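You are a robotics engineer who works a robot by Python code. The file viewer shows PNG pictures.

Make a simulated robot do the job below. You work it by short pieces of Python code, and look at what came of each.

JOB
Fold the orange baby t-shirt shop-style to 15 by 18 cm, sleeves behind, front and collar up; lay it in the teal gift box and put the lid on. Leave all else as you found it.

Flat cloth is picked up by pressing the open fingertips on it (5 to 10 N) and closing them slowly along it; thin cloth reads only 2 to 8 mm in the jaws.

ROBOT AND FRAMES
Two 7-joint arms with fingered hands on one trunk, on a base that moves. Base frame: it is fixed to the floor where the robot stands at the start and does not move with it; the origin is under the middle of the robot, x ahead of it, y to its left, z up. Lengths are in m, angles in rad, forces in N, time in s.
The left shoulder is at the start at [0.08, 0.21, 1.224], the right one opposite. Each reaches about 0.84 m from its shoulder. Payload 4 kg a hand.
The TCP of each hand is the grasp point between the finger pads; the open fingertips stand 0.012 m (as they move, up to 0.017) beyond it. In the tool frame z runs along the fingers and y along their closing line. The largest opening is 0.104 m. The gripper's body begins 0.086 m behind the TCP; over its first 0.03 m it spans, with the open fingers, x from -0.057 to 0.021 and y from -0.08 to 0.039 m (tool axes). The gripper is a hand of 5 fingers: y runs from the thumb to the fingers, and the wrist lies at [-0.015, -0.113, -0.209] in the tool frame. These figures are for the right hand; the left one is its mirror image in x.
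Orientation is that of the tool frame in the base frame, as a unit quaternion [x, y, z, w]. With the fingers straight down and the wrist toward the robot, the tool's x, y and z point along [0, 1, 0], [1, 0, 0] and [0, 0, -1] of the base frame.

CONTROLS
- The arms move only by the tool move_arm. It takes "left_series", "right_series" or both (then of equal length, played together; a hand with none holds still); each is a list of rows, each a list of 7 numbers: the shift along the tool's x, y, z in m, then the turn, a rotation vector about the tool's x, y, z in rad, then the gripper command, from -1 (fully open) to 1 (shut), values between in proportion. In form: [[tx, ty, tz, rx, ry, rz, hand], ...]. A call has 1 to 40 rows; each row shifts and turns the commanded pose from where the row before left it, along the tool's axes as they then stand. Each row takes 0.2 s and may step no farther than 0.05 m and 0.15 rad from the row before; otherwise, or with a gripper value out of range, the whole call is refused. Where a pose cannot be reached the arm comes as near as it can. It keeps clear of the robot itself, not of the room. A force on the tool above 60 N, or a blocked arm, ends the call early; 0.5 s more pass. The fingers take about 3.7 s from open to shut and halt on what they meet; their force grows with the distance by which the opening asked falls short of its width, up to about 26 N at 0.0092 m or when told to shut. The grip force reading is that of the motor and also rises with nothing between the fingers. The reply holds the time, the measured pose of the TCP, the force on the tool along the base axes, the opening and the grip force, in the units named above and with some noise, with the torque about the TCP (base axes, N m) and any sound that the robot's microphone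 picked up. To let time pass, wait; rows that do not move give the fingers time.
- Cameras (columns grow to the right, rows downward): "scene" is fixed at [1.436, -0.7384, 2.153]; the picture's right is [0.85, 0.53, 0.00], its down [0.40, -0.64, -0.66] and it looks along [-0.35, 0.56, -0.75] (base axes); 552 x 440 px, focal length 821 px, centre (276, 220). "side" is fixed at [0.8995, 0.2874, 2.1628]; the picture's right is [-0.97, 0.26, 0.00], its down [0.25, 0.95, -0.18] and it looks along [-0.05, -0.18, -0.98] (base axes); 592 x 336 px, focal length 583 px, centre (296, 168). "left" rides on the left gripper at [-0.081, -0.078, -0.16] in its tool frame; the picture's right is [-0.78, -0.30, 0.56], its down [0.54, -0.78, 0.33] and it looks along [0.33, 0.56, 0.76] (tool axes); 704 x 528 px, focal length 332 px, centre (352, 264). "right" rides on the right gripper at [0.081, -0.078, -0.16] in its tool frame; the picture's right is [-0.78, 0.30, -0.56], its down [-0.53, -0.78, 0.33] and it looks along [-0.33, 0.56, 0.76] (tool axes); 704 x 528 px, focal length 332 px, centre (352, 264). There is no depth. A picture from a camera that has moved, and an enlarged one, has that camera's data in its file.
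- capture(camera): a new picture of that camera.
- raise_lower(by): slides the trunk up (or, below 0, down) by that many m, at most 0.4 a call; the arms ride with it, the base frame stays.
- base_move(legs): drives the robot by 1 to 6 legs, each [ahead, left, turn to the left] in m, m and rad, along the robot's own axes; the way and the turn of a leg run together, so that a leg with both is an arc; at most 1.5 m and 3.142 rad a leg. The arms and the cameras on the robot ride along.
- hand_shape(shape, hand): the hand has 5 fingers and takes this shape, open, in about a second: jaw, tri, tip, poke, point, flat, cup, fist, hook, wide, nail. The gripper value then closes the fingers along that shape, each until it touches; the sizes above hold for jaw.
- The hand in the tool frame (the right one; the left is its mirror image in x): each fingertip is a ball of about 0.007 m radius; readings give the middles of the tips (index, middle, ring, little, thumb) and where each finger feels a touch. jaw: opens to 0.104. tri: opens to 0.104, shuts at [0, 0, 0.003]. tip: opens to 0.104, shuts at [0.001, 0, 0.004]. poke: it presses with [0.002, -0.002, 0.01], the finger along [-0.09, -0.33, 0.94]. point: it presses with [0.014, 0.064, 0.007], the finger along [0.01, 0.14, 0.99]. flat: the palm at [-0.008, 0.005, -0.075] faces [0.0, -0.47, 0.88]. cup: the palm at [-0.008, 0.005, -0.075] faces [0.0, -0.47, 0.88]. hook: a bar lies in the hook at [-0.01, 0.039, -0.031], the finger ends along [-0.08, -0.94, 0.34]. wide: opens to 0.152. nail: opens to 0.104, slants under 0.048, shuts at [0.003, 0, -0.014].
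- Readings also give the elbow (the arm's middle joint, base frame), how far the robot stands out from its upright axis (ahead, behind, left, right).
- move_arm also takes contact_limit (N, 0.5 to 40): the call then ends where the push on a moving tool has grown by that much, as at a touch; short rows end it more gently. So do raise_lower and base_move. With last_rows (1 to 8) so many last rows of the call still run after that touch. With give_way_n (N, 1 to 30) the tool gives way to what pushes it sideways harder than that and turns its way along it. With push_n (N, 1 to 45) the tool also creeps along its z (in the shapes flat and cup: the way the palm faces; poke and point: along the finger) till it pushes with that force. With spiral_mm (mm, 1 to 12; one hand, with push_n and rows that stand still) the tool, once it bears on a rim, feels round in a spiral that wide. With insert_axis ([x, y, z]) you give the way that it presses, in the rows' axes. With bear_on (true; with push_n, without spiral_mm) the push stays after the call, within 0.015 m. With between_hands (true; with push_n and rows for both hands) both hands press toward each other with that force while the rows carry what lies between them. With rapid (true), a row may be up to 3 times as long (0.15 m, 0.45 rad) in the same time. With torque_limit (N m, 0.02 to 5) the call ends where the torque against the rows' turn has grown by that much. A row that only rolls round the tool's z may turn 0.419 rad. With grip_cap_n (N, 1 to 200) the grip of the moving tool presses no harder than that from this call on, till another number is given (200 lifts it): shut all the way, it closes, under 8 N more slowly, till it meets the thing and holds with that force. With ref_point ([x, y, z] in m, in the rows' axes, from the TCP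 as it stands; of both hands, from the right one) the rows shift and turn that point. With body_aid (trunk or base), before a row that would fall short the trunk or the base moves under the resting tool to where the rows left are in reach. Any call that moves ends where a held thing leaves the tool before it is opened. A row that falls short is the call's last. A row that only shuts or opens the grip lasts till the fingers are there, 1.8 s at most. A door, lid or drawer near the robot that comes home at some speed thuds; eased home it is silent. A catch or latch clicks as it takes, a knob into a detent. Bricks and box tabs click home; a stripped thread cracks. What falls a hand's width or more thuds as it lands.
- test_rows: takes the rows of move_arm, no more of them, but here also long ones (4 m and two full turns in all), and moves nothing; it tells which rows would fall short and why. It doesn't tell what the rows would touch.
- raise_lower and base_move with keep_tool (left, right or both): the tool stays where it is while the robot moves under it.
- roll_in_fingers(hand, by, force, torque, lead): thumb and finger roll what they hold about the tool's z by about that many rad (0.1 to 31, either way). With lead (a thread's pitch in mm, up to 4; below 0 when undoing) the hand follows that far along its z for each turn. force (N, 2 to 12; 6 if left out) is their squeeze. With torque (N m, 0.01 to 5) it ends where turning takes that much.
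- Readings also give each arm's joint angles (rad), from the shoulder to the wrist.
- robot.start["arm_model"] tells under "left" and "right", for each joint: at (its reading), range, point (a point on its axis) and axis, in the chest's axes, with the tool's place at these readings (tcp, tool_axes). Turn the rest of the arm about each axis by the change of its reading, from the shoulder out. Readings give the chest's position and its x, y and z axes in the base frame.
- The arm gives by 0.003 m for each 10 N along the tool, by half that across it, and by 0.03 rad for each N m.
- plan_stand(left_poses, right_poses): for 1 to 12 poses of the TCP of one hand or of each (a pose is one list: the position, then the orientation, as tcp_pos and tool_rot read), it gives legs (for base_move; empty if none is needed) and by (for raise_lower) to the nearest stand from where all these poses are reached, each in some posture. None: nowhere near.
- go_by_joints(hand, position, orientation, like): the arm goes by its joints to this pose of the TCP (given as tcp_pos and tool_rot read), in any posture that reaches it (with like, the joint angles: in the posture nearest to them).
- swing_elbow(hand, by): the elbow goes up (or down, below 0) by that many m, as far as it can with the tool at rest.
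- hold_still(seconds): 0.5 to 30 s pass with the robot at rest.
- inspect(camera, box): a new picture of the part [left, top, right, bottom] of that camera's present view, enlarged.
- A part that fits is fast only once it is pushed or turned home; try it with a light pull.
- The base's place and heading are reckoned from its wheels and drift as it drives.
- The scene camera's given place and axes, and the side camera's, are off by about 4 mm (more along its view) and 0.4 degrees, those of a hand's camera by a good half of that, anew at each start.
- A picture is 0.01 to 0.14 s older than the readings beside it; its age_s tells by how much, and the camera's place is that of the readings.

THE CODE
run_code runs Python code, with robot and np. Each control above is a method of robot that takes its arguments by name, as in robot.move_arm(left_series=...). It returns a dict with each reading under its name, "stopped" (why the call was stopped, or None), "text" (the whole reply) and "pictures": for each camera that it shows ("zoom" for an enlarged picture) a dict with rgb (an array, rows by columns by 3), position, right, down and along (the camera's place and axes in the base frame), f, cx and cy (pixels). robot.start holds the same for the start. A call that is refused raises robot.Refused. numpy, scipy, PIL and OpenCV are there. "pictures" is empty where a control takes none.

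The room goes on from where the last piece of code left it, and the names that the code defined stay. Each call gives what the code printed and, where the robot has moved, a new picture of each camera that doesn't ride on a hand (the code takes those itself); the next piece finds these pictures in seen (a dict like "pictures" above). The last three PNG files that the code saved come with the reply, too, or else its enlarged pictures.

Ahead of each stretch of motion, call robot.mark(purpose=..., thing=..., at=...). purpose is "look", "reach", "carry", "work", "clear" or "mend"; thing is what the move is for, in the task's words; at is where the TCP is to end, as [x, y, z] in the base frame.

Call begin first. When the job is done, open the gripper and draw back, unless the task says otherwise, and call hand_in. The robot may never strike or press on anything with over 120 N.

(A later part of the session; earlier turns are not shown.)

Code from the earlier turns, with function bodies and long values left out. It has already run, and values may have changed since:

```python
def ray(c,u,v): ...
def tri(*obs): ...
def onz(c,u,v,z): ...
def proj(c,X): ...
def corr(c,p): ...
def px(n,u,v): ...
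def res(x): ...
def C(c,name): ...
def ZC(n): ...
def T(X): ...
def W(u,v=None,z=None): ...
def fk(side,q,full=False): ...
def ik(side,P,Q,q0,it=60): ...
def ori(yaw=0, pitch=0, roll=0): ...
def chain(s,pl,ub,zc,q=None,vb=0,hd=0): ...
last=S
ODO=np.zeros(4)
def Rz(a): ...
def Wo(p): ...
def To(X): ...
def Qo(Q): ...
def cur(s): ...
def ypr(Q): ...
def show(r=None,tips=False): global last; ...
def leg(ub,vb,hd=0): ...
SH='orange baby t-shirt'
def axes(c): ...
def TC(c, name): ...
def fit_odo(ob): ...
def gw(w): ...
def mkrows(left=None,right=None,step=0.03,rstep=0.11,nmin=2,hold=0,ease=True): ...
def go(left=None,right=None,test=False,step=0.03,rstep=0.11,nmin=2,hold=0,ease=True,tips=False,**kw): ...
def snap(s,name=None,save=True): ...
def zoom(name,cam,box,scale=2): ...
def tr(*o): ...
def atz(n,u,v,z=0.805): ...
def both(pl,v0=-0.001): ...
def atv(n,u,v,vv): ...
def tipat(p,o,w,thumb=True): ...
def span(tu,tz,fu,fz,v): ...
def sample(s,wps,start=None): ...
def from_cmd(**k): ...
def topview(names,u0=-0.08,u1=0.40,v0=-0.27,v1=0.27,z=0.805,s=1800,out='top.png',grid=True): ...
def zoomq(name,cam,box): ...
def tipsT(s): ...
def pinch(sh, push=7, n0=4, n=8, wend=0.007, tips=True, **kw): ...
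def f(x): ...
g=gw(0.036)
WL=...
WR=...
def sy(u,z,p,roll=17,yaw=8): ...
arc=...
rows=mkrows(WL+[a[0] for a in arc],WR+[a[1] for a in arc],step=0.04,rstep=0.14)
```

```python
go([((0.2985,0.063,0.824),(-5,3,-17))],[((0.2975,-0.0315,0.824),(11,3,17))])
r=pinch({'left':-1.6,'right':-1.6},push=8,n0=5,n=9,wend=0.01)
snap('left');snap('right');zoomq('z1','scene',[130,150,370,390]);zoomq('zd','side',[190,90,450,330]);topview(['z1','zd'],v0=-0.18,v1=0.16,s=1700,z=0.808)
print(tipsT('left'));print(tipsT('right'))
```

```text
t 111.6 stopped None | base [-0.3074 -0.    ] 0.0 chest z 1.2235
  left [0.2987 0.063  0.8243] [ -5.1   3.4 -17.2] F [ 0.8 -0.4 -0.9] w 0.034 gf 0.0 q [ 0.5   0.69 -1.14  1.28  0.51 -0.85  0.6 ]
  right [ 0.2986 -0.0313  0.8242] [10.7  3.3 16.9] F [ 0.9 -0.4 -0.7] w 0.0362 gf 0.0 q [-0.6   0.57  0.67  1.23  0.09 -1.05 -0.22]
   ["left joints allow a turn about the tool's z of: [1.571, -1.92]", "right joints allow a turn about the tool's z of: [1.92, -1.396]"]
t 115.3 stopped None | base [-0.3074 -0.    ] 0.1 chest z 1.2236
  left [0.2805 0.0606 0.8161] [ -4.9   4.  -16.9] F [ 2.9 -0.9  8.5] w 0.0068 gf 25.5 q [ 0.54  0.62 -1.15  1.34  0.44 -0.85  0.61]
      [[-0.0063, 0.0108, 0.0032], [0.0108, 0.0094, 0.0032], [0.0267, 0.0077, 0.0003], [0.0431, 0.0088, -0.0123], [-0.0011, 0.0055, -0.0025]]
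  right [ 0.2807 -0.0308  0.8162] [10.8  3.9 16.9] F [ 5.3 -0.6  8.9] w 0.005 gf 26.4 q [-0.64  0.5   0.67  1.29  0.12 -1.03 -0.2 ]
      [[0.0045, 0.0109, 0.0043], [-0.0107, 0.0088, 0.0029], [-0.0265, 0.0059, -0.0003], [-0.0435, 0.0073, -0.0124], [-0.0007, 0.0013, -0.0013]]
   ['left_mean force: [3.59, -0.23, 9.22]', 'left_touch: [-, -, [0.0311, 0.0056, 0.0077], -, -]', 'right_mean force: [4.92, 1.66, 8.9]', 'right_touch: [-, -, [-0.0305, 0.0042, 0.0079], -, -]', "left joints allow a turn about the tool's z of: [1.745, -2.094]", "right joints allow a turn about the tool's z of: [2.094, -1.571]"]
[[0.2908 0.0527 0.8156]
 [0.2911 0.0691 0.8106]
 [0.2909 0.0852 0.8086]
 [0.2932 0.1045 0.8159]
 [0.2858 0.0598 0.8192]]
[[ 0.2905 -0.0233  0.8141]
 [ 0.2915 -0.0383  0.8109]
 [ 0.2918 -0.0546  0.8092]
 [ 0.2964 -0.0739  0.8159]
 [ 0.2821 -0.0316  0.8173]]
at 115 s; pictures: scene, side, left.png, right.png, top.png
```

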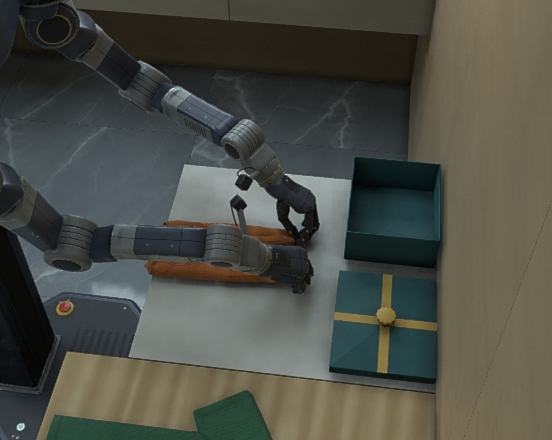

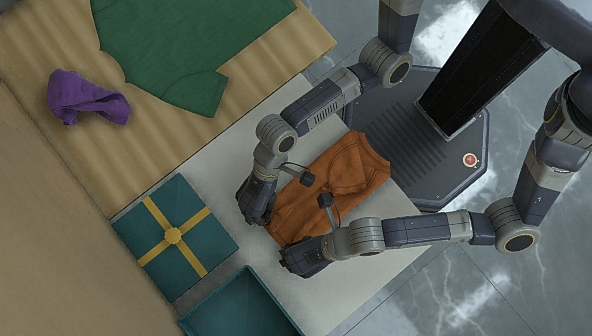

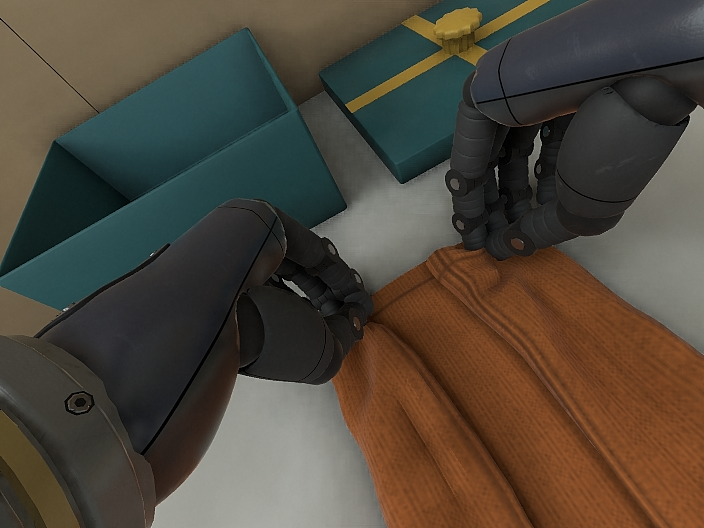

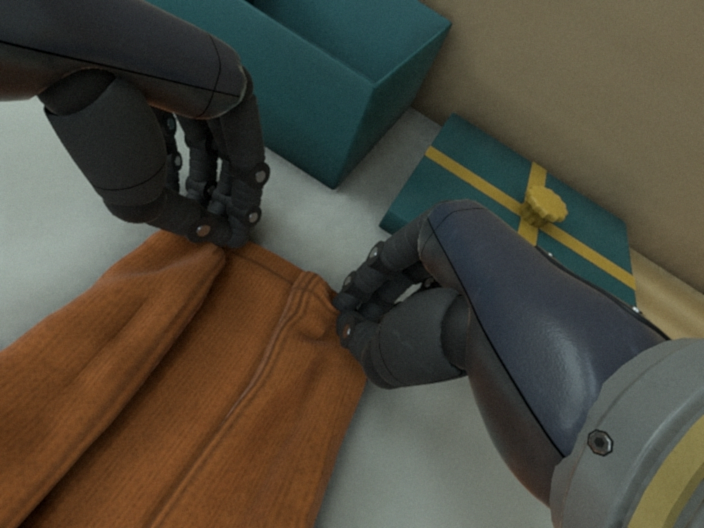

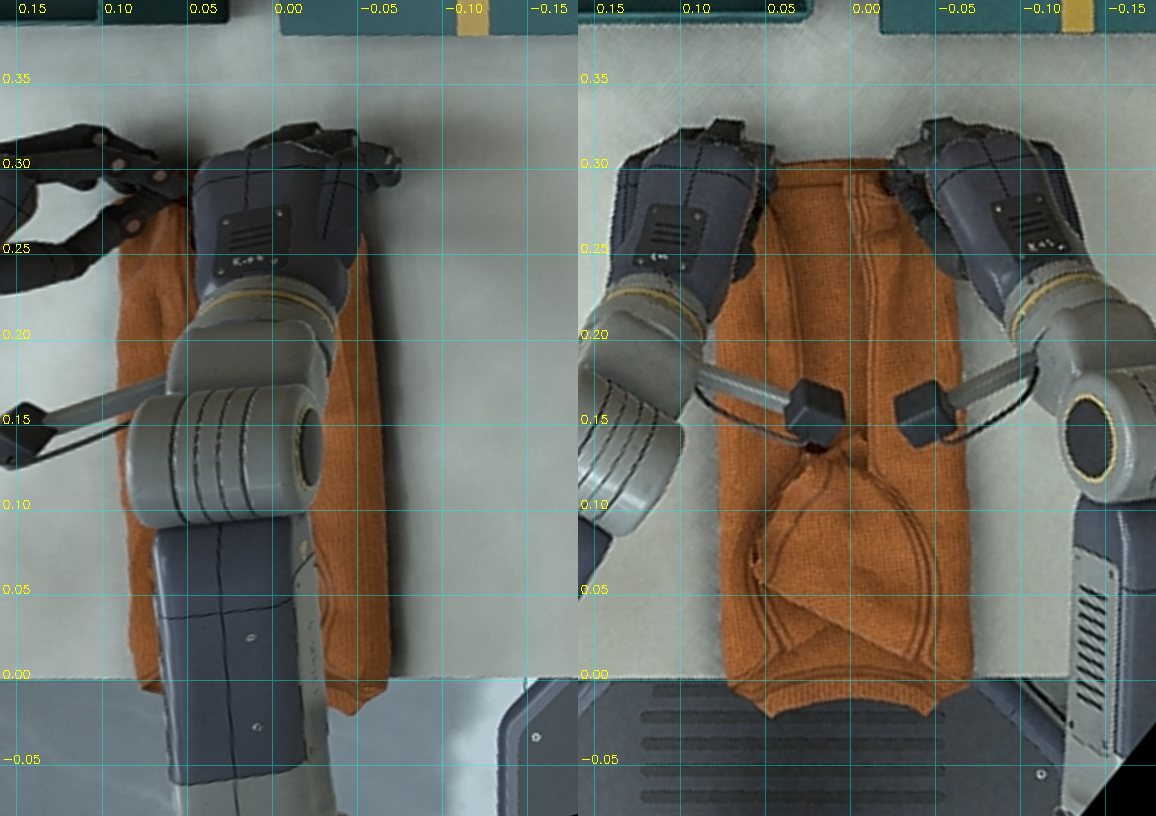

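```python
robot.mark(purpose='work',thing=SH,at=Wo([0.04,0.05,0.845]).tolist())
def sy(u,z,p,roll=17,yaw=8,hw=0.046):
    c=0.05*u+0.001;return ((u,c+hw,z),(3-yaw,p,-roll)),((u,c-hw,z),(3+yaw,p,roll))
arc=[sy(0.277,0.835,4),sy(0.262,0.865,6)]
r=go([a[0] for a in arc],[a[1] for a in arc],step=0.012,tips=True)
zoom('zl','left',[300,180,600,405],1);zoom('zr','right',[120,170,420,395],1);zoom('zs','scene',[200,200,330,305],1)
```

```text
t 117.2 stopped None | base [-0.3074 -0.    ] 0.1 chest z 1.2236
  left [0.2605 0.0602 0.8596] [ -4.6   5.1 -17.3] F [ 0.9 -1.5 -1.4] w 0.002 gf 11.8 q [ 0.6   0.59 -1.15  1.53  0.4  -0.99  0.63]
      [[-0.006, 0.0097, 0.005], [0.0105, 0.0078, 0.0038], [0.0269, 0.0039, -0.0002], [0.0435, 0.0049, -0.0126], [-0.0013, 0.003, -0.0006]]
  right [ 0.2605 -0.0327  0.8593] [11.1  5.3 17.2] F [ 1.1 -1.7 -1.5] w 0.0023 gf 11.6 q [-0.68  0.45  0.66  1.48  0.13 -1.16 -0.15]
      [[0.0067, 0.011, 0.0046], [-0.0108, 0.0083, 0.0032], [-0.0274, 0.0025, -0.0006], [-0.0423, 0.0055, -0.0118], [0.0001, 0.0, 0.0006]]
   ["left joints allow a turn about the tool's z of: [2.443, -2.793]", "right joints allow a turn about the tool's z of: [2.618, -2.094]"]
at 117 s; pictures: scene, side, zl.png, zr.png, zs.png
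```

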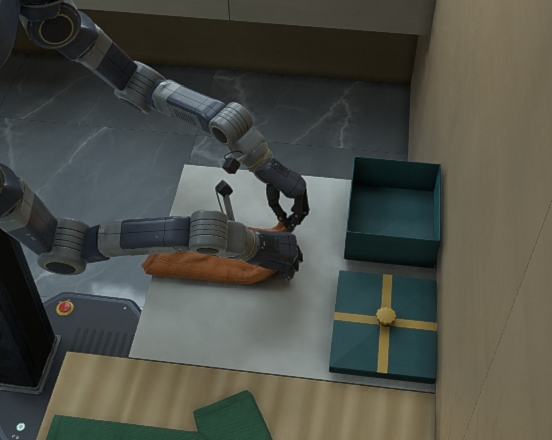

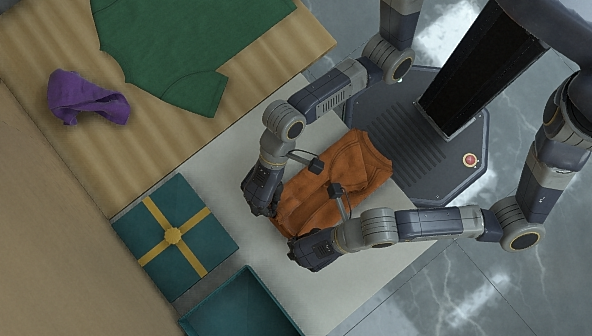

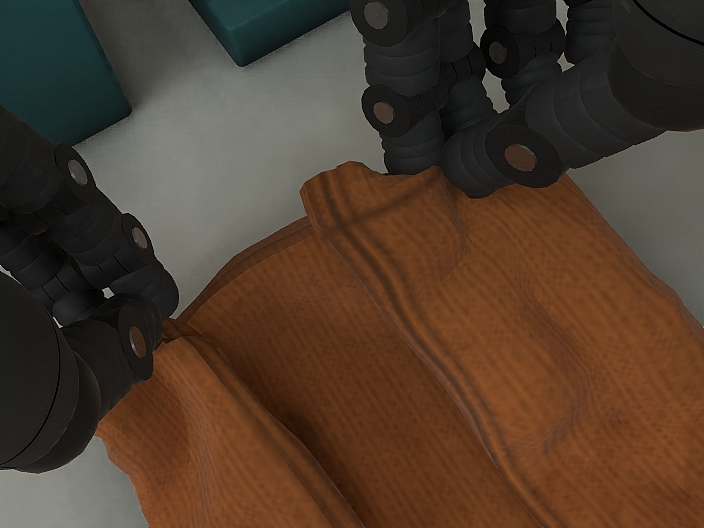

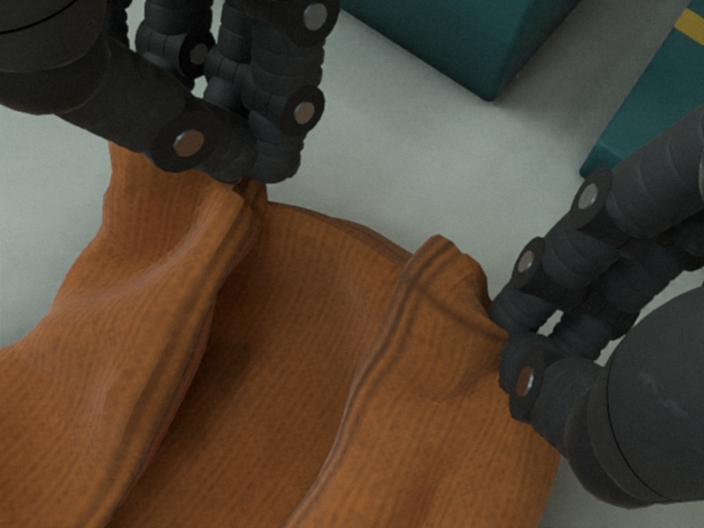

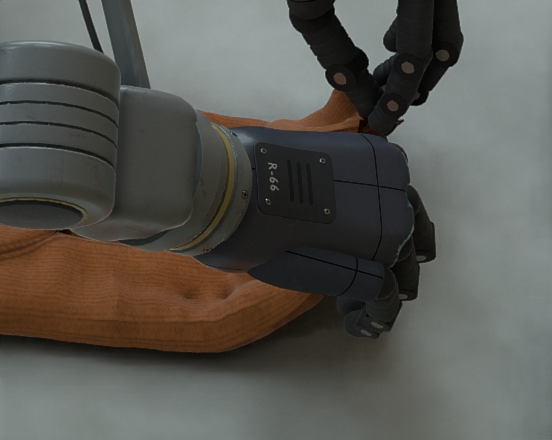

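```python
arc=[sy(0.243,0.895,8),sy(0.205,0.922,12),sy(0.16,0.932,17)]
r=go([a[0] for a in arc],[a[1] for a in arc],step=0.012,tips=True)
snap('left');snap('right');zoom('zs','scene',[130,170,330,330],2)
```

```text
t 120.5 stopped None | base [-0.3074 -0.    ] 0.0 chest z 1.2236
  left [0.1607 0.0544 0.9318] [ -5.2  17.2 -16.9] F [-0.9  1.3 -0.8] w 0.002 gf 11.8 q [ 1.24  0.12 -1.61  2.08  0.08 -1.08  0.4 ]
      [[-0.006, 0.0097, 0.005], [0.0105, 0.0078, 0.0038], [0.0269, 0.0039, -0.0002], [0.0435, 0.0049, -0.0126], [-0.0013, 0.003, -0.0006]]
  right [ 0.1596 -0.0365  0.9315] [10.9 16.7 17.1] F [-1.  -1.  -1.8] w 0.0023 gf 11.3 q [-0.87  0.04  0.61  2.05  0.18 -1.12  0.12]
      [[0.0067, 0.011, 0.0046], [-0.0108, 0.0083, 0.0032], [-0.0274, 0.0025, -0.0006], [-0.0423, 0.0055, -0.0118], [0.0001, 0.0, 0.0006]]
   ["left joints allow a turn about the tool's z of: [4.189, -1.222]", "right joints allow a turn about the tool's z of: [3.84, -4.014]"]
at 121 s; pictures: scene, side, left.png, right.png, zs.png
```

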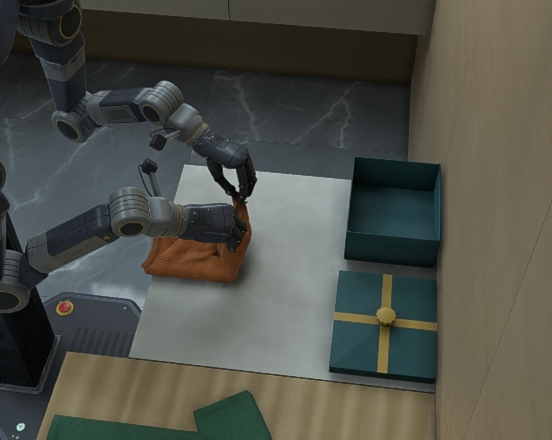

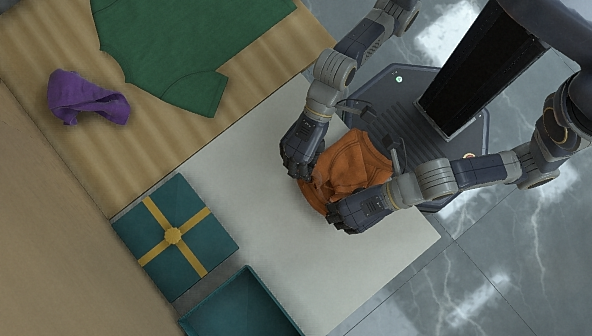

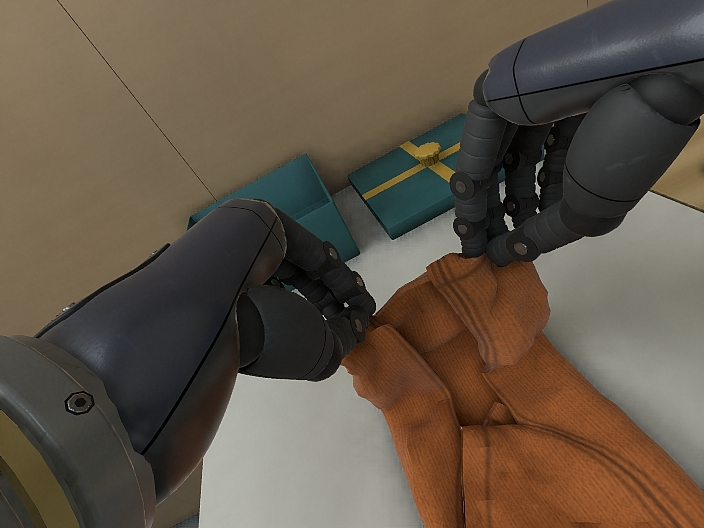

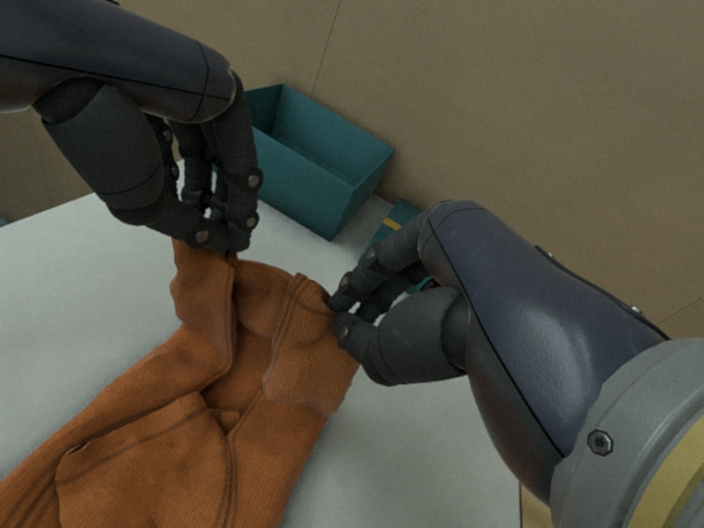

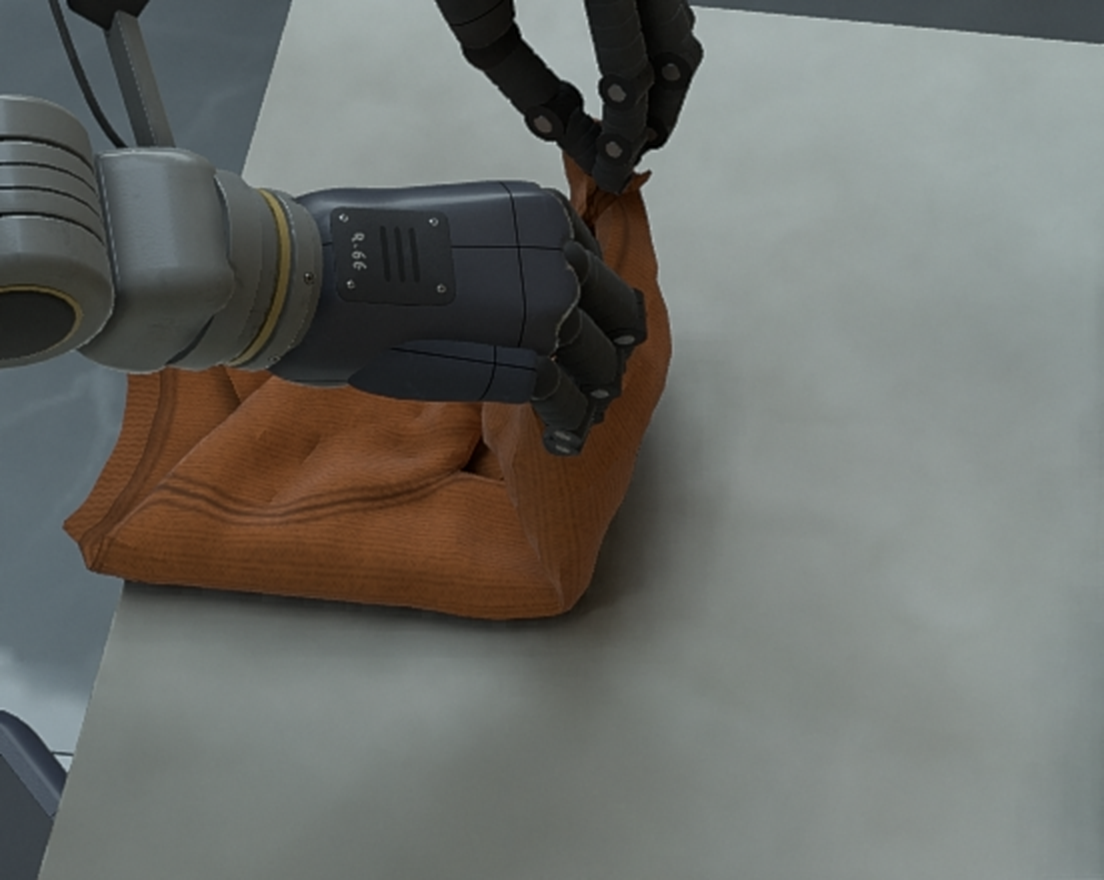

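```python
print('kink',atz('zs',572,608,0.810),'collar',atz('zs',63,526,0.798),'corner',atz('zs',88,568,0.803))
zoomq('z1','scene',[130,150,370,390]);zoomq('zd','side',[250,90,430,270]);topview(['z1','zd'],u1=0.28,v0=-0.16,v1=0.16,s=1900,z=0.808)
```

```text
kink [ 0.169  -0.0613  0.81  ] collar [-0.0304 -0.0403  0.798 ] corner [-0.0147 -0.0621  0.803 ]
at 121 s; pictures: top.png
```

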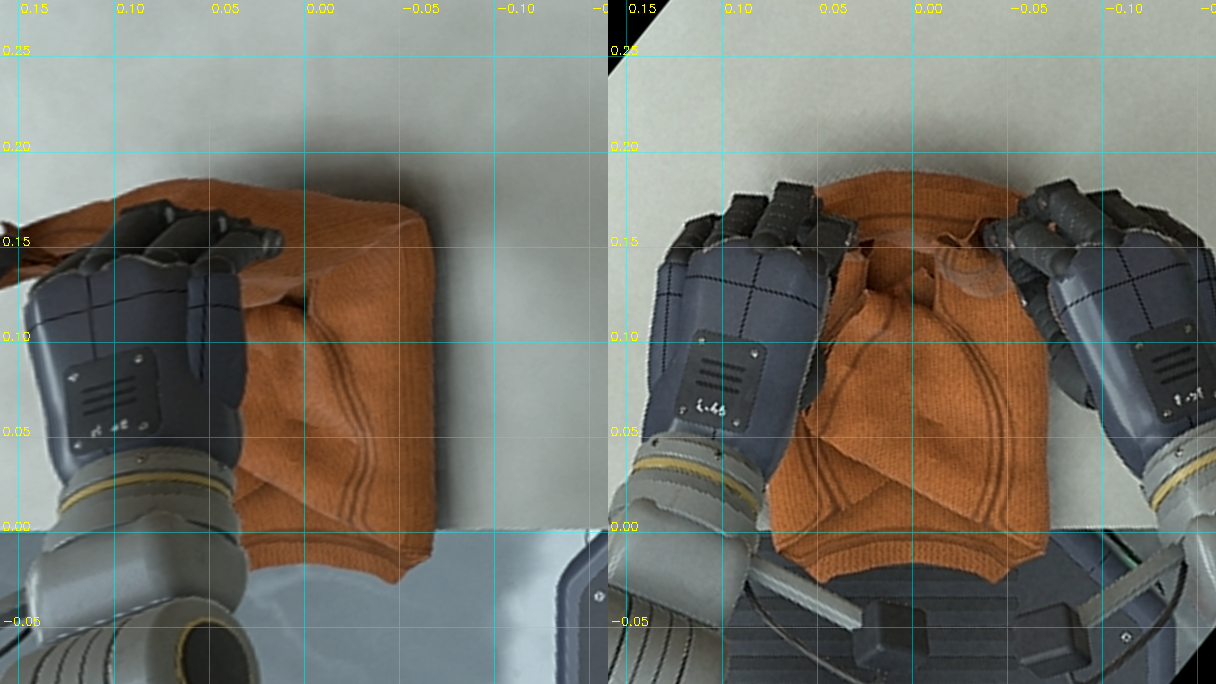

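```python
arc=[sy(0.135,0.949,20),sy(0.095,0.941,24),sy(0.06,0.917,28)]
r=go([a[0] for a in arc],[a[1] for a in arc],step=0.012,tips=True)
snap('left');zoom('zs','scene',[110,170,310,330],2)
zoomq('z1','scene',[130,150,370,390]);zoomq('zd','side',[250,90,430,270]);topview(['z1','zd'],u1=0.28,v0=-0.16,v1=0.16,s=1900,z=0.808)
```

```text
t 123.4 stopped None | base [-0.3074 -0.    ] 0.1 chest z 1.2244
  left [0.0595 0.0512 0.9172] [ -5.1  28.  -16.9] F [ 1.6  0.1 -1.6] w 0.002 gf 11.1 q [ 1.33  0.82 -2.56  2.25 -0.72 -1.05  1.66]
      [[-0.0061, 0.009, 0.0039], [0.0105, 0.0078, 0.0038], [0.0269, 0.0039, -0.0002], [0.0435, 0.0049, -0.0126], [-0.0013, 0.003, -0.0006]]
  right [ 0.06   -0.0424  0.9169] [11.4 28.  16.7] F [-1.2 -1.2 -0.2] w 0.0023 gf 11.4 q [-0.84 -0.58  0.22  2.25 -0.25 -0.56  0.68]
      [[0.0074, 0.0101, 0.0051], [-0.0108, 0.0083, 0.0032], [-0.0274, 0.0025, -0.0006], [-0.0423, 0.0055, -0.0118], [0.0001, 0.0, 0.0006]]
   ["left joints allow a turn about the tool's z of: [5.76, -3.142]", "right joints allow a turn about the tool's z of: [1.571, -0.873]"]
at 123 s; pictures: scene, side, left.png, zs.png, top.png
```

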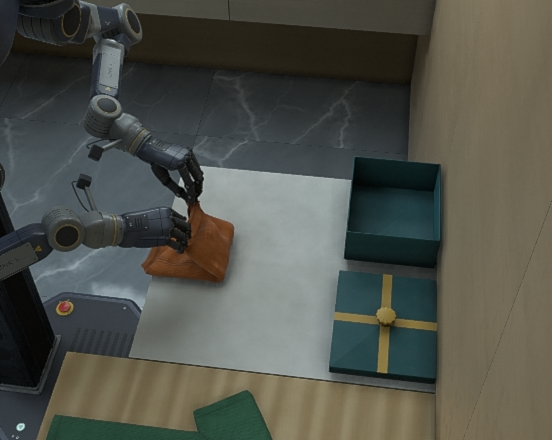

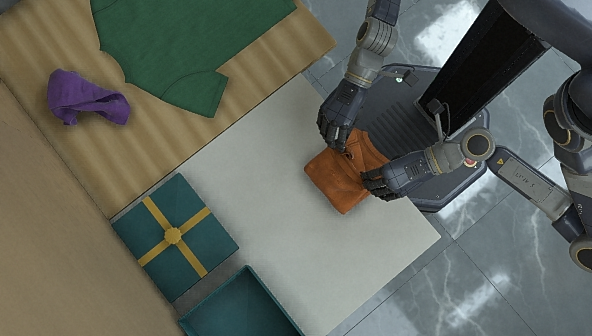

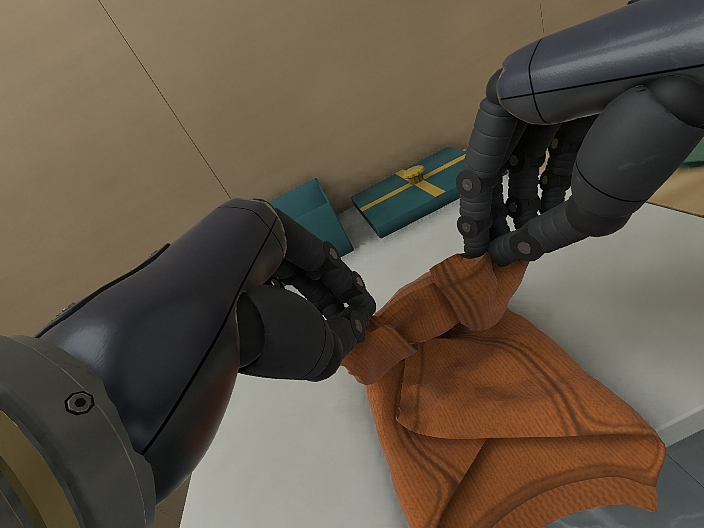

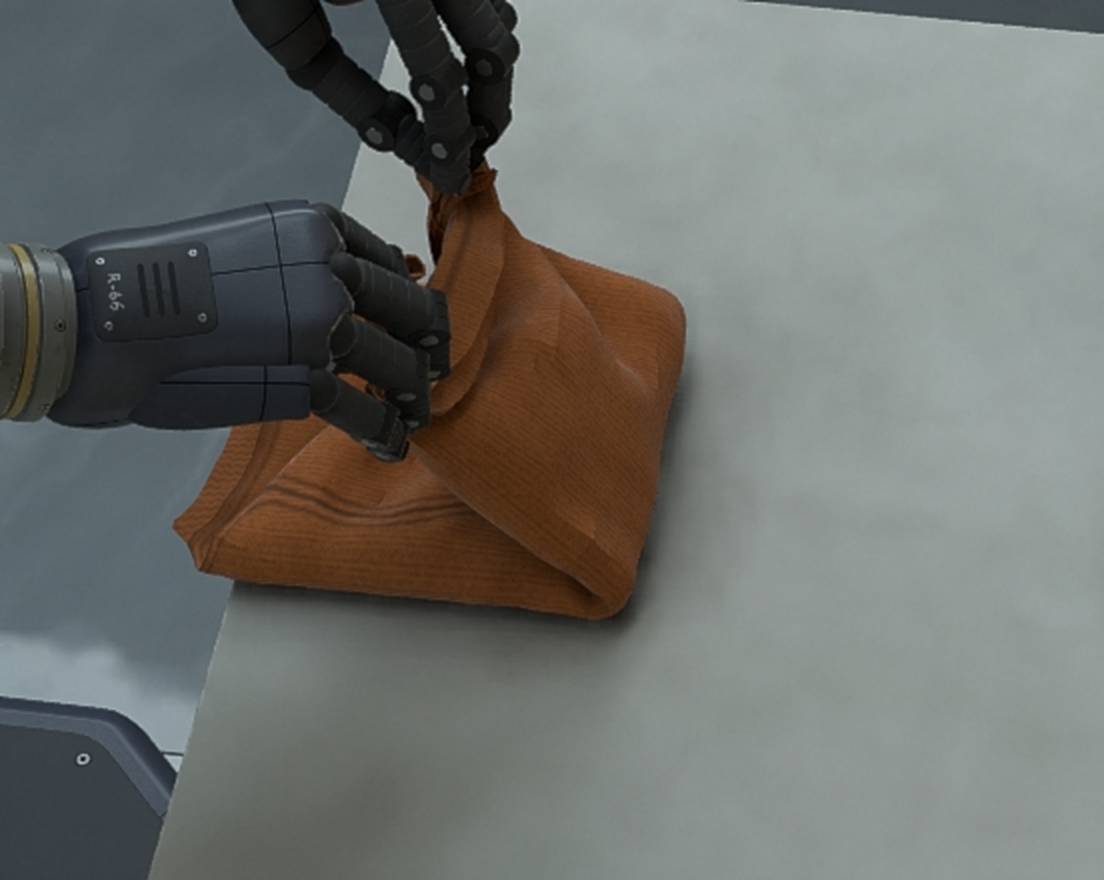

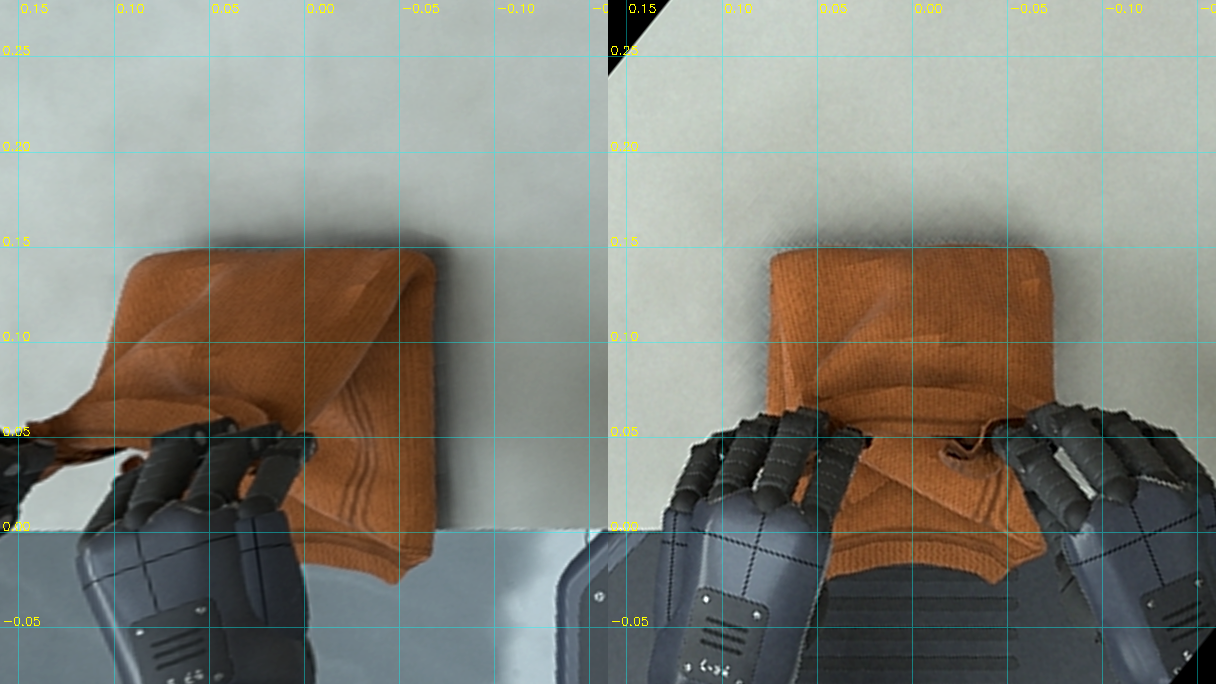

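```python
for ub in [-0.307,-0.40,-0.45]:
    print(ub)
    chain('left',[((0.06,0.051,0.917),(-5,28,-17)),((0.016,0.049,0.845),(-5,32,-17)),((-0.04,0.049,0.845),(-5,0,-17)),((-0.06,0.0,0.82),(0,40,0)),((-0.025,0.0,0.805),(0,60,0)),((-0.012,0.0,0.812),(0,60,0)),((0.03,0.02,0.92),(0,30,0)),((0.10,0.1,1.02),(-45,0,0)),((0.15,0.22,1.02),(-90,0,0))],ub,1.2235,q=last['left_joint angles'])
    chain('right',[((0.06,-0.042,0.917),(11,28,17)),((0.016,-0.045,0.845),(11,32,17)),((-0.04,-0.045,0.845),(11,0,17)),((0.03,-0.04,0.88),(50,0,8)),((0.115,0,0.83),(90,0,0)),((0.06,0,0.83),(90,0,0))],ub,1.2235,q=last['right_joint angles'])
```

```text
-0.307
   l (0.06, 0.051, 0.917) (-5, 28, -17) e0.000 m0.02 [ 1.32  0.84 -2.55  2.25 -0.7  -1.05  1.68] [-0.18  0.44  1.04]
   l (0.016, 0.049, 0.845) (-5, 32, -17) e0.119 m0.02 [ 0.84  0.82 -2.55  2.06 -1.01 -1.48  2.06] [-0.01  0.35  1.08]
   l (-0.04, 0.049, 0.845) (-5, 0, -17) e0.001 m0.02 [ 0.8   1.07 -2.55  2.29 -0.19 -1.3   2.09] [-0.05  0.41  1.09]
   l (-0.06, 0.0, 0.82) (0, 40, 0) e0.011 m0.02 [ 0.47  0.32 -2.55  1.65 -1.04 -1.99  1.9 ] [-0.13  0.27  0.94]
   l (-0.025, 0.0, 0.805) (0, 60, 0) e0.002 m0.02 [ 0.5   0.25 -2.55  1.28 -1.32 -1.99  2.06] [-0.15  0.26  0.94]
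   l (-0.012, 0.0, 0.812) (0, 60, 0) e0.000 m0.03 [ 0.51  0.28 -2.54  1.32 -1.32 -1.97  2.05] [-0.15  0.27  0.94]
   l (0.03, 0.02, 0.92) (0, 30, 0) e0.000 m0.21 [ 0.71  0.49 -2.31  2.13 -0.84 -1.8   1.45] [-0.12  0.32  0.97]
   l (0.1, 0.1, 1.02) (-45, 0, 0) e0.000 m0.43 [ 0.98  1.41 -1.46  2.13  1.27 -1.15  0.37] [-0.08  0.47  1.17]
   l (0.15, 0.22, 1.02) (-90, 0, 0) e0.000 m0.52 [ 1.04  1.38 -1.35  1.51  1.95 -1.49 -1.11] [-0.1   0.47  1.16]
   r (0.06, -0.042, 0.917) (11, 28, 17) e0.000 m0.32 [-0.83 -0.55  0.21  2.24 -0.27 -0.57  0.69] [-0.35 -0.34  0.98]
   r (0.016, -0.045, 0.845) (11, 32, 17) e0.000 m0.41 [-0.37 -0.75 -0.12  2.02 -0.74 -0.06  0.93] [-0.43 -0.29  1.02]
   r (-0.04, -0.045, 0.845) (11, 0, 17) e0.000 m0.29 [-0.95 -0.6   0.15  2.28 -0.12 -1.01  0.79] [-0.34 -0.36  0.99]
   r (0.03, -0.04, 0.88) (50, 0, 8) e0.000 m0.46 [-1.3  -0.08  1.    2.11  0.49 -1.54 -0.39] [-0.25 -0.24  0.93]
   r (0.115, 0, 0.83) (90, 0, 0) e0.000 m0.24 [-0.92  0.49  0.92  1.5   0.26 -1.77 -1.45] [-0.16 -0.1   0.95]
   r (0.06, 0, 0.83) (90, 0, 0) e0.000 m0.25 [-1.14  0.3   1.    1.7   0.39 -1.75 -1.32] [-0.21 -0.13  0.93]
-0.4
   l (0.06, 0.051, 0.917) (-5, 28, -17) e0.000 m0.02 [ 1.85  0.31 -2.36  2.05 -0.13 -0.7   0.66] [-0.36  0.31  0.94]
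   l (0.016, 0.049, 0.845) (-5, 32, -17) e0.000 m0.02 [ 1.51  0.65 -2.55  1.91 -0.94 -0.7   1.77] [-0.32  0.4   1.  ]
   l (-0.04, 0.049, 0.845) (-5, 0, -17) e0.000 m0.02 [ 1.85  0.37 -2.46  2.11  0.06 -1.13  0.73] [-0.37  0.32  0.95]
   l (-0.06, 0.0, 0.82) (0, 40, 0) e0.000 m0.02 [ 0.84  0.37 -2.54  1.67 -1.11 -1.64  1.8 ] [-0.25  0.31  0.95]
   l (-0.025, 0.0, 0.805) (0, 60, 0) e0.000 m0.02 [ 0.97  0.24 -2.54  1.27 -1.55 -1.57  2.07] [-0.28  0.29  0.94]
   l (-0.012, 0.0, 0.812) (0, 60, 0) e0.000 m0.02 [ 1.05  0.24 -2.54  1.29 -1.59 -1.51  2.05] [-0.29  0.29  0.94]
   l (0.03, 0.02, 0.92) (0, 30, 0) e0.000 m0.03 [ 1.61  0.13 -2.54  2.01 -0.87 -1.19  0.99] [-0.34  0.26  0.93]
   l (0.1, 0.1, 1.02) (-45, 0, 0) e0.122 m0.02 [ 1.85 -1.13 -1.8   1.96 -0.61 -1.75 -1.36] [-0.27 -0.06  1.09]
   l (0.15, 0.22, 1.02) (-90, 0, 0) e0.312 m0.02 [ 1.85 -1.13 -1.73  1.85 -0.86 -1.99 -2.49] [-0.27 -0.06  1.09]
   r (0.06, -0.042, 0.917) (11, 28, 17) e0.000 m0.53 [-1.1  -0.23  0.7   2.03  0.14 -0.68  0.3 ] [-0.37 -0.28  0.94]
   r (0.016, -0.045, 0.845) (11, 32, 17) e0.000 m0.67 [-0.81 -0.45  0.28  1.9  -0.25 -0.25  0.66] [-0.43 -0.31  0.96]
   r (-0.04, -0.045, 0.845) (11, 0, 17) e0.000 m0.47 [-1.13 -0.3   0.62  2.09  0.16 -1.14  0.49] [-0.38 -0.3   0.94]
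   r (0.03, -0.04, 0.88) (50, 0, 8) e0.000 m0.32 [-0.96  0.39  0.96  1.8   0.25 -1.69 -0.77] [-0.28 -0.12  0.94]
   r (0.115, 0, 0.83) (90, 0, 0) e0.000 m0.34 [-0.58  0.73  0.7   1.08  0.2  -1.67 -1.53] [-0.17 -0.1   0.99]
   r (0.06, 0, 0.83) (90, 0, 0) e0.000 m0.27 [-0.73  0.56  0.75  1.35  0.27 -1.74 -1.46] [-0.22 -0.1   0.96]
-0.45
   l (0.06, 0.051, 0.917) (-5, 28, -17) e0.000 m0.02 [ 1.85  0.05 -2.14  1.91  0.09 -0.72  0.24] [-0.4   0.23  0.92]
   l (0.016, 0.049, 0.845) (-5, 32, -17) e0.000 m0.02 [ 1.85  0.38 -2.48  1.81 -0.59 -0.41  1.15] [-0.42  0.33  0.95]
   l (-0.04, 0.049, 0.845) (-5, 0, -17) e0.000 m0.02 [ 1.85  0.14 -2.26  1.98  0.12 -1.18  0.46] [-0.4   0.26  0.93]
   l (-0.06, 0.0, 0.82) (0, 40, 0) e0.000 m0.02 [ 1.16  0.3  -2.55  1.64 -1.21 -1.34  1.71] [-0.34  0.31  0.94]
   l (-0.025, 0.0, 0.805) (0, 60, 0) e0.000 m0.02 [ 1.3   0.16 -2.54  1.23 -1.75 -1.3   2.1 ] [-0.37  0.27  0.93]
   l (-0.012, 0.0, 0.812) (0, 60, 0) e0.000 m0.02 [ 1.38  0.14 -2.54  1.24 -1.79 -1.24  2.09] [-0.37  0.27  0.93]
   l (0.03, 0.02, 0.92) (0, 30, 0) e0.000 m0.03 [ 1.82 -0.02 -2.54  1.9  -0.8  -1.03  0.81] [-0.39  0.22  0.92]
   l (0.1, 0.1, 1.02) (-45, 0, 0) e0.166 m0.02 [ 1.85 -1.13 -1.81  1.85 -0.59 -1.67 -1.36] [-0.32 -0.06  1.09]
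   l (0.15, 0.22, 1.02) (-90, 0, 0) e0.360 m0.02 [ 1.85 -1.13 -1.75  1.77 -0.85 -1.99 -2.49] [-0.32 -0.06  1.09]
   r (0.06, -0.042, 0.917) (11, 28, 17) e0.000 m0.68 [-1.15  0.    0.93  1.89  0.3  -0.75 -0.03] [-0.39 -0.21  0.92]
   r (0.016, -0.045, 0.845) (11, 32, 17) e0.000 m0.77 [-1.05 -0.31  0.58  1.79  0.04 -0.3   0.41] [-0.44 -0.3   0.94]
   r (-0.04, -0.045, 0.845) (11, 0, 17) e0.000 m0.61 [-1.17 -0.09  0.83  1.95  0.2  -1.21  0.27] [-0.4  -0.24  0.93]
   r (0.03, -0.04, 0.88) (50, 0, 8) e0.000 m0.34 [-0.78  0.53  0.85  1.61  0.19 -1.67 -0.84] [-0.28 -0.1   0.96]
   r (0.115, 0, 0.83) (90, 0, 0) e0.000 m0.44 [-0.43  0.89  0.61  0.78  0.18 -1.56 -1.56] [-0.18 -0.11  1.02]
   r (0.06, 0, 0.83) (90, 0, 0) e0.000 m0.33 [-0.57  0.7   0.66  1.11  0.24 -1.67 -1.51] [-0.23 -0.1   0.98]
at 123 s; pictures: none, as the robot has not moved
```

```python
arc=[sy(0.033,0.882,30,hw=0.047),sy(0.017,0.846,32,hw=0.048),sy(-0.01,0.85,10,hw=0.048),sy(-0.06,0.85,-5,hw=0.048)]
rows=mkrows([a[0] for a in arc],[a[1] for a in arc],step=0.012);print(len(rows['left_series']),robot.test_rows(**rows)['text'])
print(last['stands out'],last['left_elbow'],To(last['left_elbow']),To(last['right_elbow']))
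```

```text
18 left hand would fall short: row 2, 3, 4, 5, 6, 7, 8 (row 2: joint 3 at its end (1 is at the shoulder); short by 0.004 m and 0.0 rad; another posture of the arm reaches the last pose; with body_aid the robot looks for a place from which the rows are in reach)
left fingertips at the last pose, as now bent (base frame): [[0.593, 0.06, 0.848], [0.585, 0.075, 0.843], [0.576, 0.089, 0.842], [0.571, 0.107, 0.849], [0.584, 0.064, 0.851]]
right fingertips at the last pose, as now bent (base frame): [[0.624, -0.011, 0.846], [0.632, -0.026, 0.841], [0.637, -0.043, 0.841], [0.65, -0.056, 0.848], [0.621, -0.023, 0.849]]
[0.4, 0.27, 0.5, 0.41] [0.312, 0.374, 1.031] [-0.179   0.4391  1.031 ] [-0.3467 -0.3373  0.983 ]
at 123 s; pictures: scene, side
```

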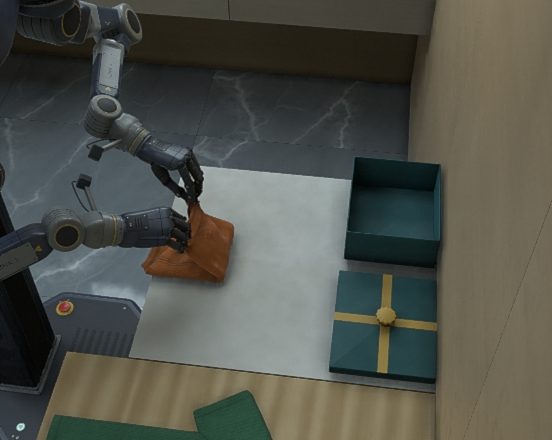

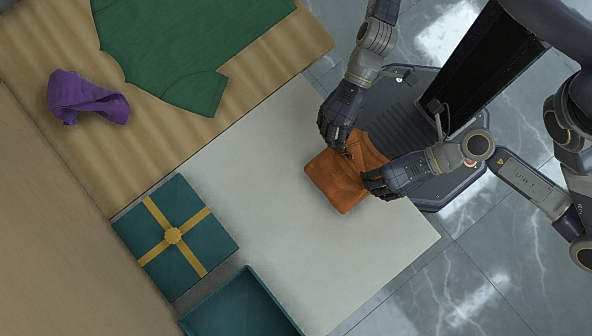

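```python
show(robot.base_move(legs=[[-0.15,0,0]],keep_tool='both'))
snap('left');snap('right')
zoomq('z1','scene',[130,150,370,390]);zoomq('zd','side',[250,90,430,270]);topview(['z1','zd'],u1=0.28,v0=-0.16,v1=0.16,s=1900,z=0.808)
rows=mkrows([a[0] for a in arc],[a[1] for a in arc],step=0.012);print(len(rows['left_series']),robot.test_rows(**rows)['text'].split('\n')[0])
```

```text
t 126.9 stopped None | base [-0.4505  0.0013] -0.3 chest z 1.2237
  left [0.0586 0.0496 0.9168] [ -5.3  27.9 -16.9] F [ 0.3 -1.6 -1. ] w 0.002 gf 11.4 q [ 0.97  0.85 -1.92  1.9  -0.24 -0.8   1.47]
  right [ 0.0591 -0.0439  0.9171] [10.8 28.4 16.9] F [ 0.5 -1.4 -2.1] w 0.0023 gf 11.5 q [-1.01  0.01  0.81  1.88  0.32 -0.75 -0.06]
18 every row is in reach
at 127 s; pictures: scene, side, left.png, right.png, top.png
```

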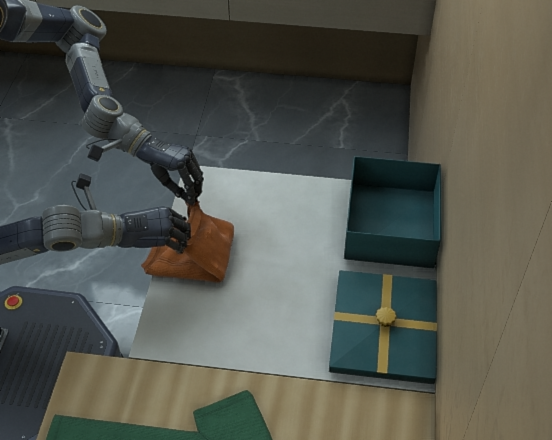

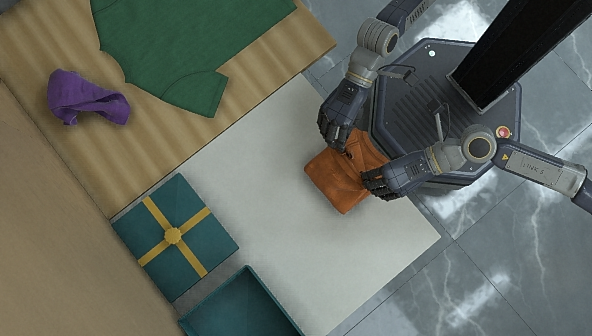

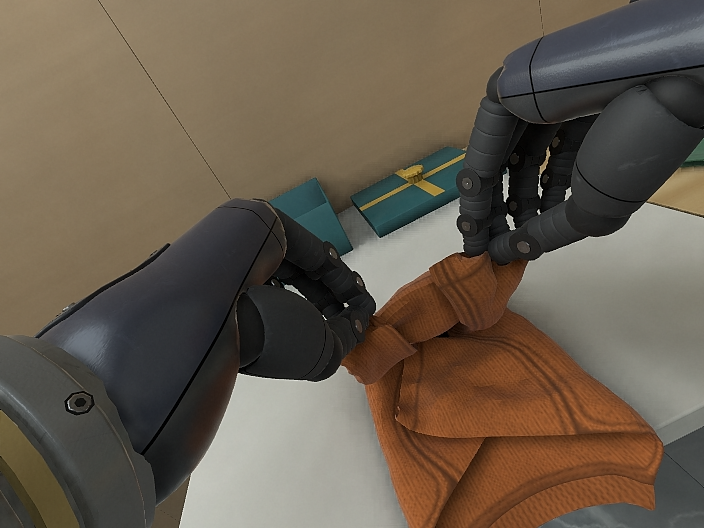

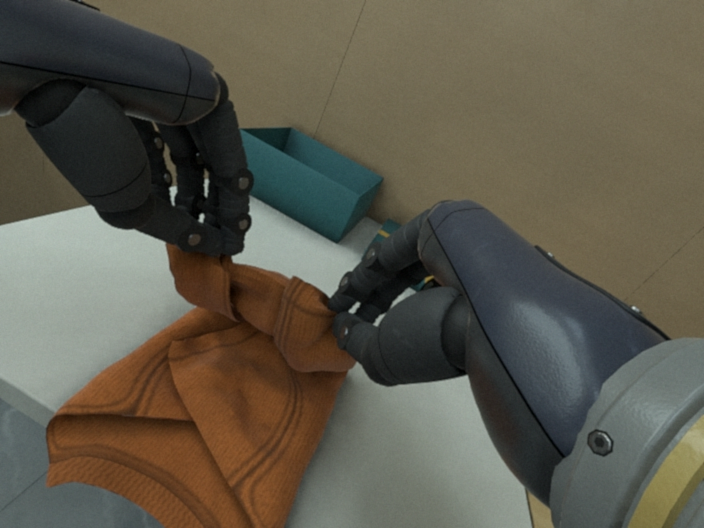

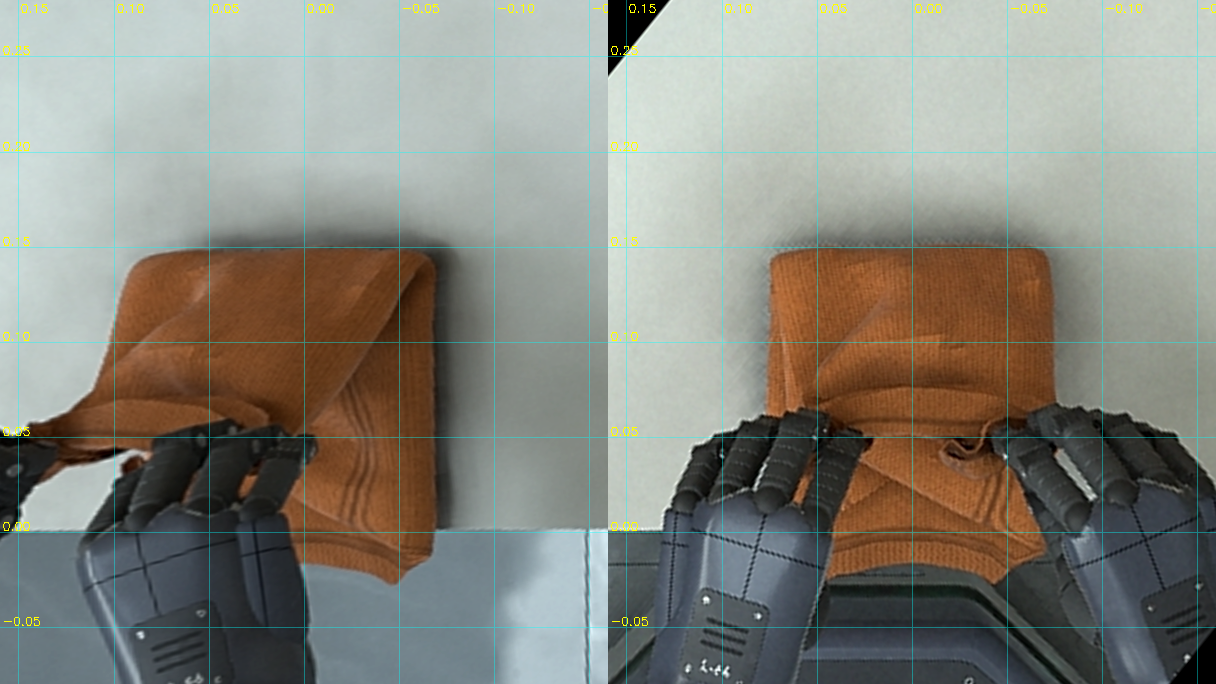

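```python
ODO[0]-=0.0009;ODO[1]-=0.0015
arc=[sy(0.033,0.882,30,hw=0.047),sy(0.017,0.846,32,hw=0.048)]
r=go([a[0] for a in arc],[a[1] for a in arc],step=0.012,tips=True)
snap('left');zoom('zs','scene',[110,190,270,318],2)
zoomq('z1','scene',[130,150,370,390]);zoomq('zd','side',[250,90,430,270]);topview(['z1','zd'],u1=0.22,v0=-0.16,v1=0.16,s=1900,z=0.812)
```

```text
t 129.3 stopped None | base [-0.4495  0.0028] -0.3 chest z 1.2237
  left [0.0169 0.0494 0.8461] [ -5.1  32.  -17. ] F [-1.2 -0.9 -2. ] w 0.002 gf 11.6 q [ 1.28  0.62 -2.26  1.8  -0.77 -0.65  1.68]
      [[-0.0061, 0.009, 0.0039], [0.0105, 0.0078, 0.0038], [0.0269, 0.0039, -0.0002], [0.0435, 0.0049, -0.0126], [-0.0013, 0.003, -0.0006]]
  right [ 0.0172 -0.0467  0.8461] [11.  32.  16.8] F [-0.6  0.5 -0.9] w 0.0023 gf 11.5 q [-0.98 -0.29  0.56  1.79  0.21 -0.31  0.2 ]
      [[0.0074, 0.0101, 0.0051], [-0.0108, 0.0083, 0.0032], [-0.0274, 0.0025, -0.0006], [-0.0423, 0.0055, -0.0118], [0.0002, -0.0015, 0.0006]]
   ["left joints allow a turn about the tool's z of: [5.585, -2.443]", "right joints allow a turn about the tool's z of: [2.793, -0.524]"]
at 131 s; pictures: scene, side, left.png, zs.png, top.png
```

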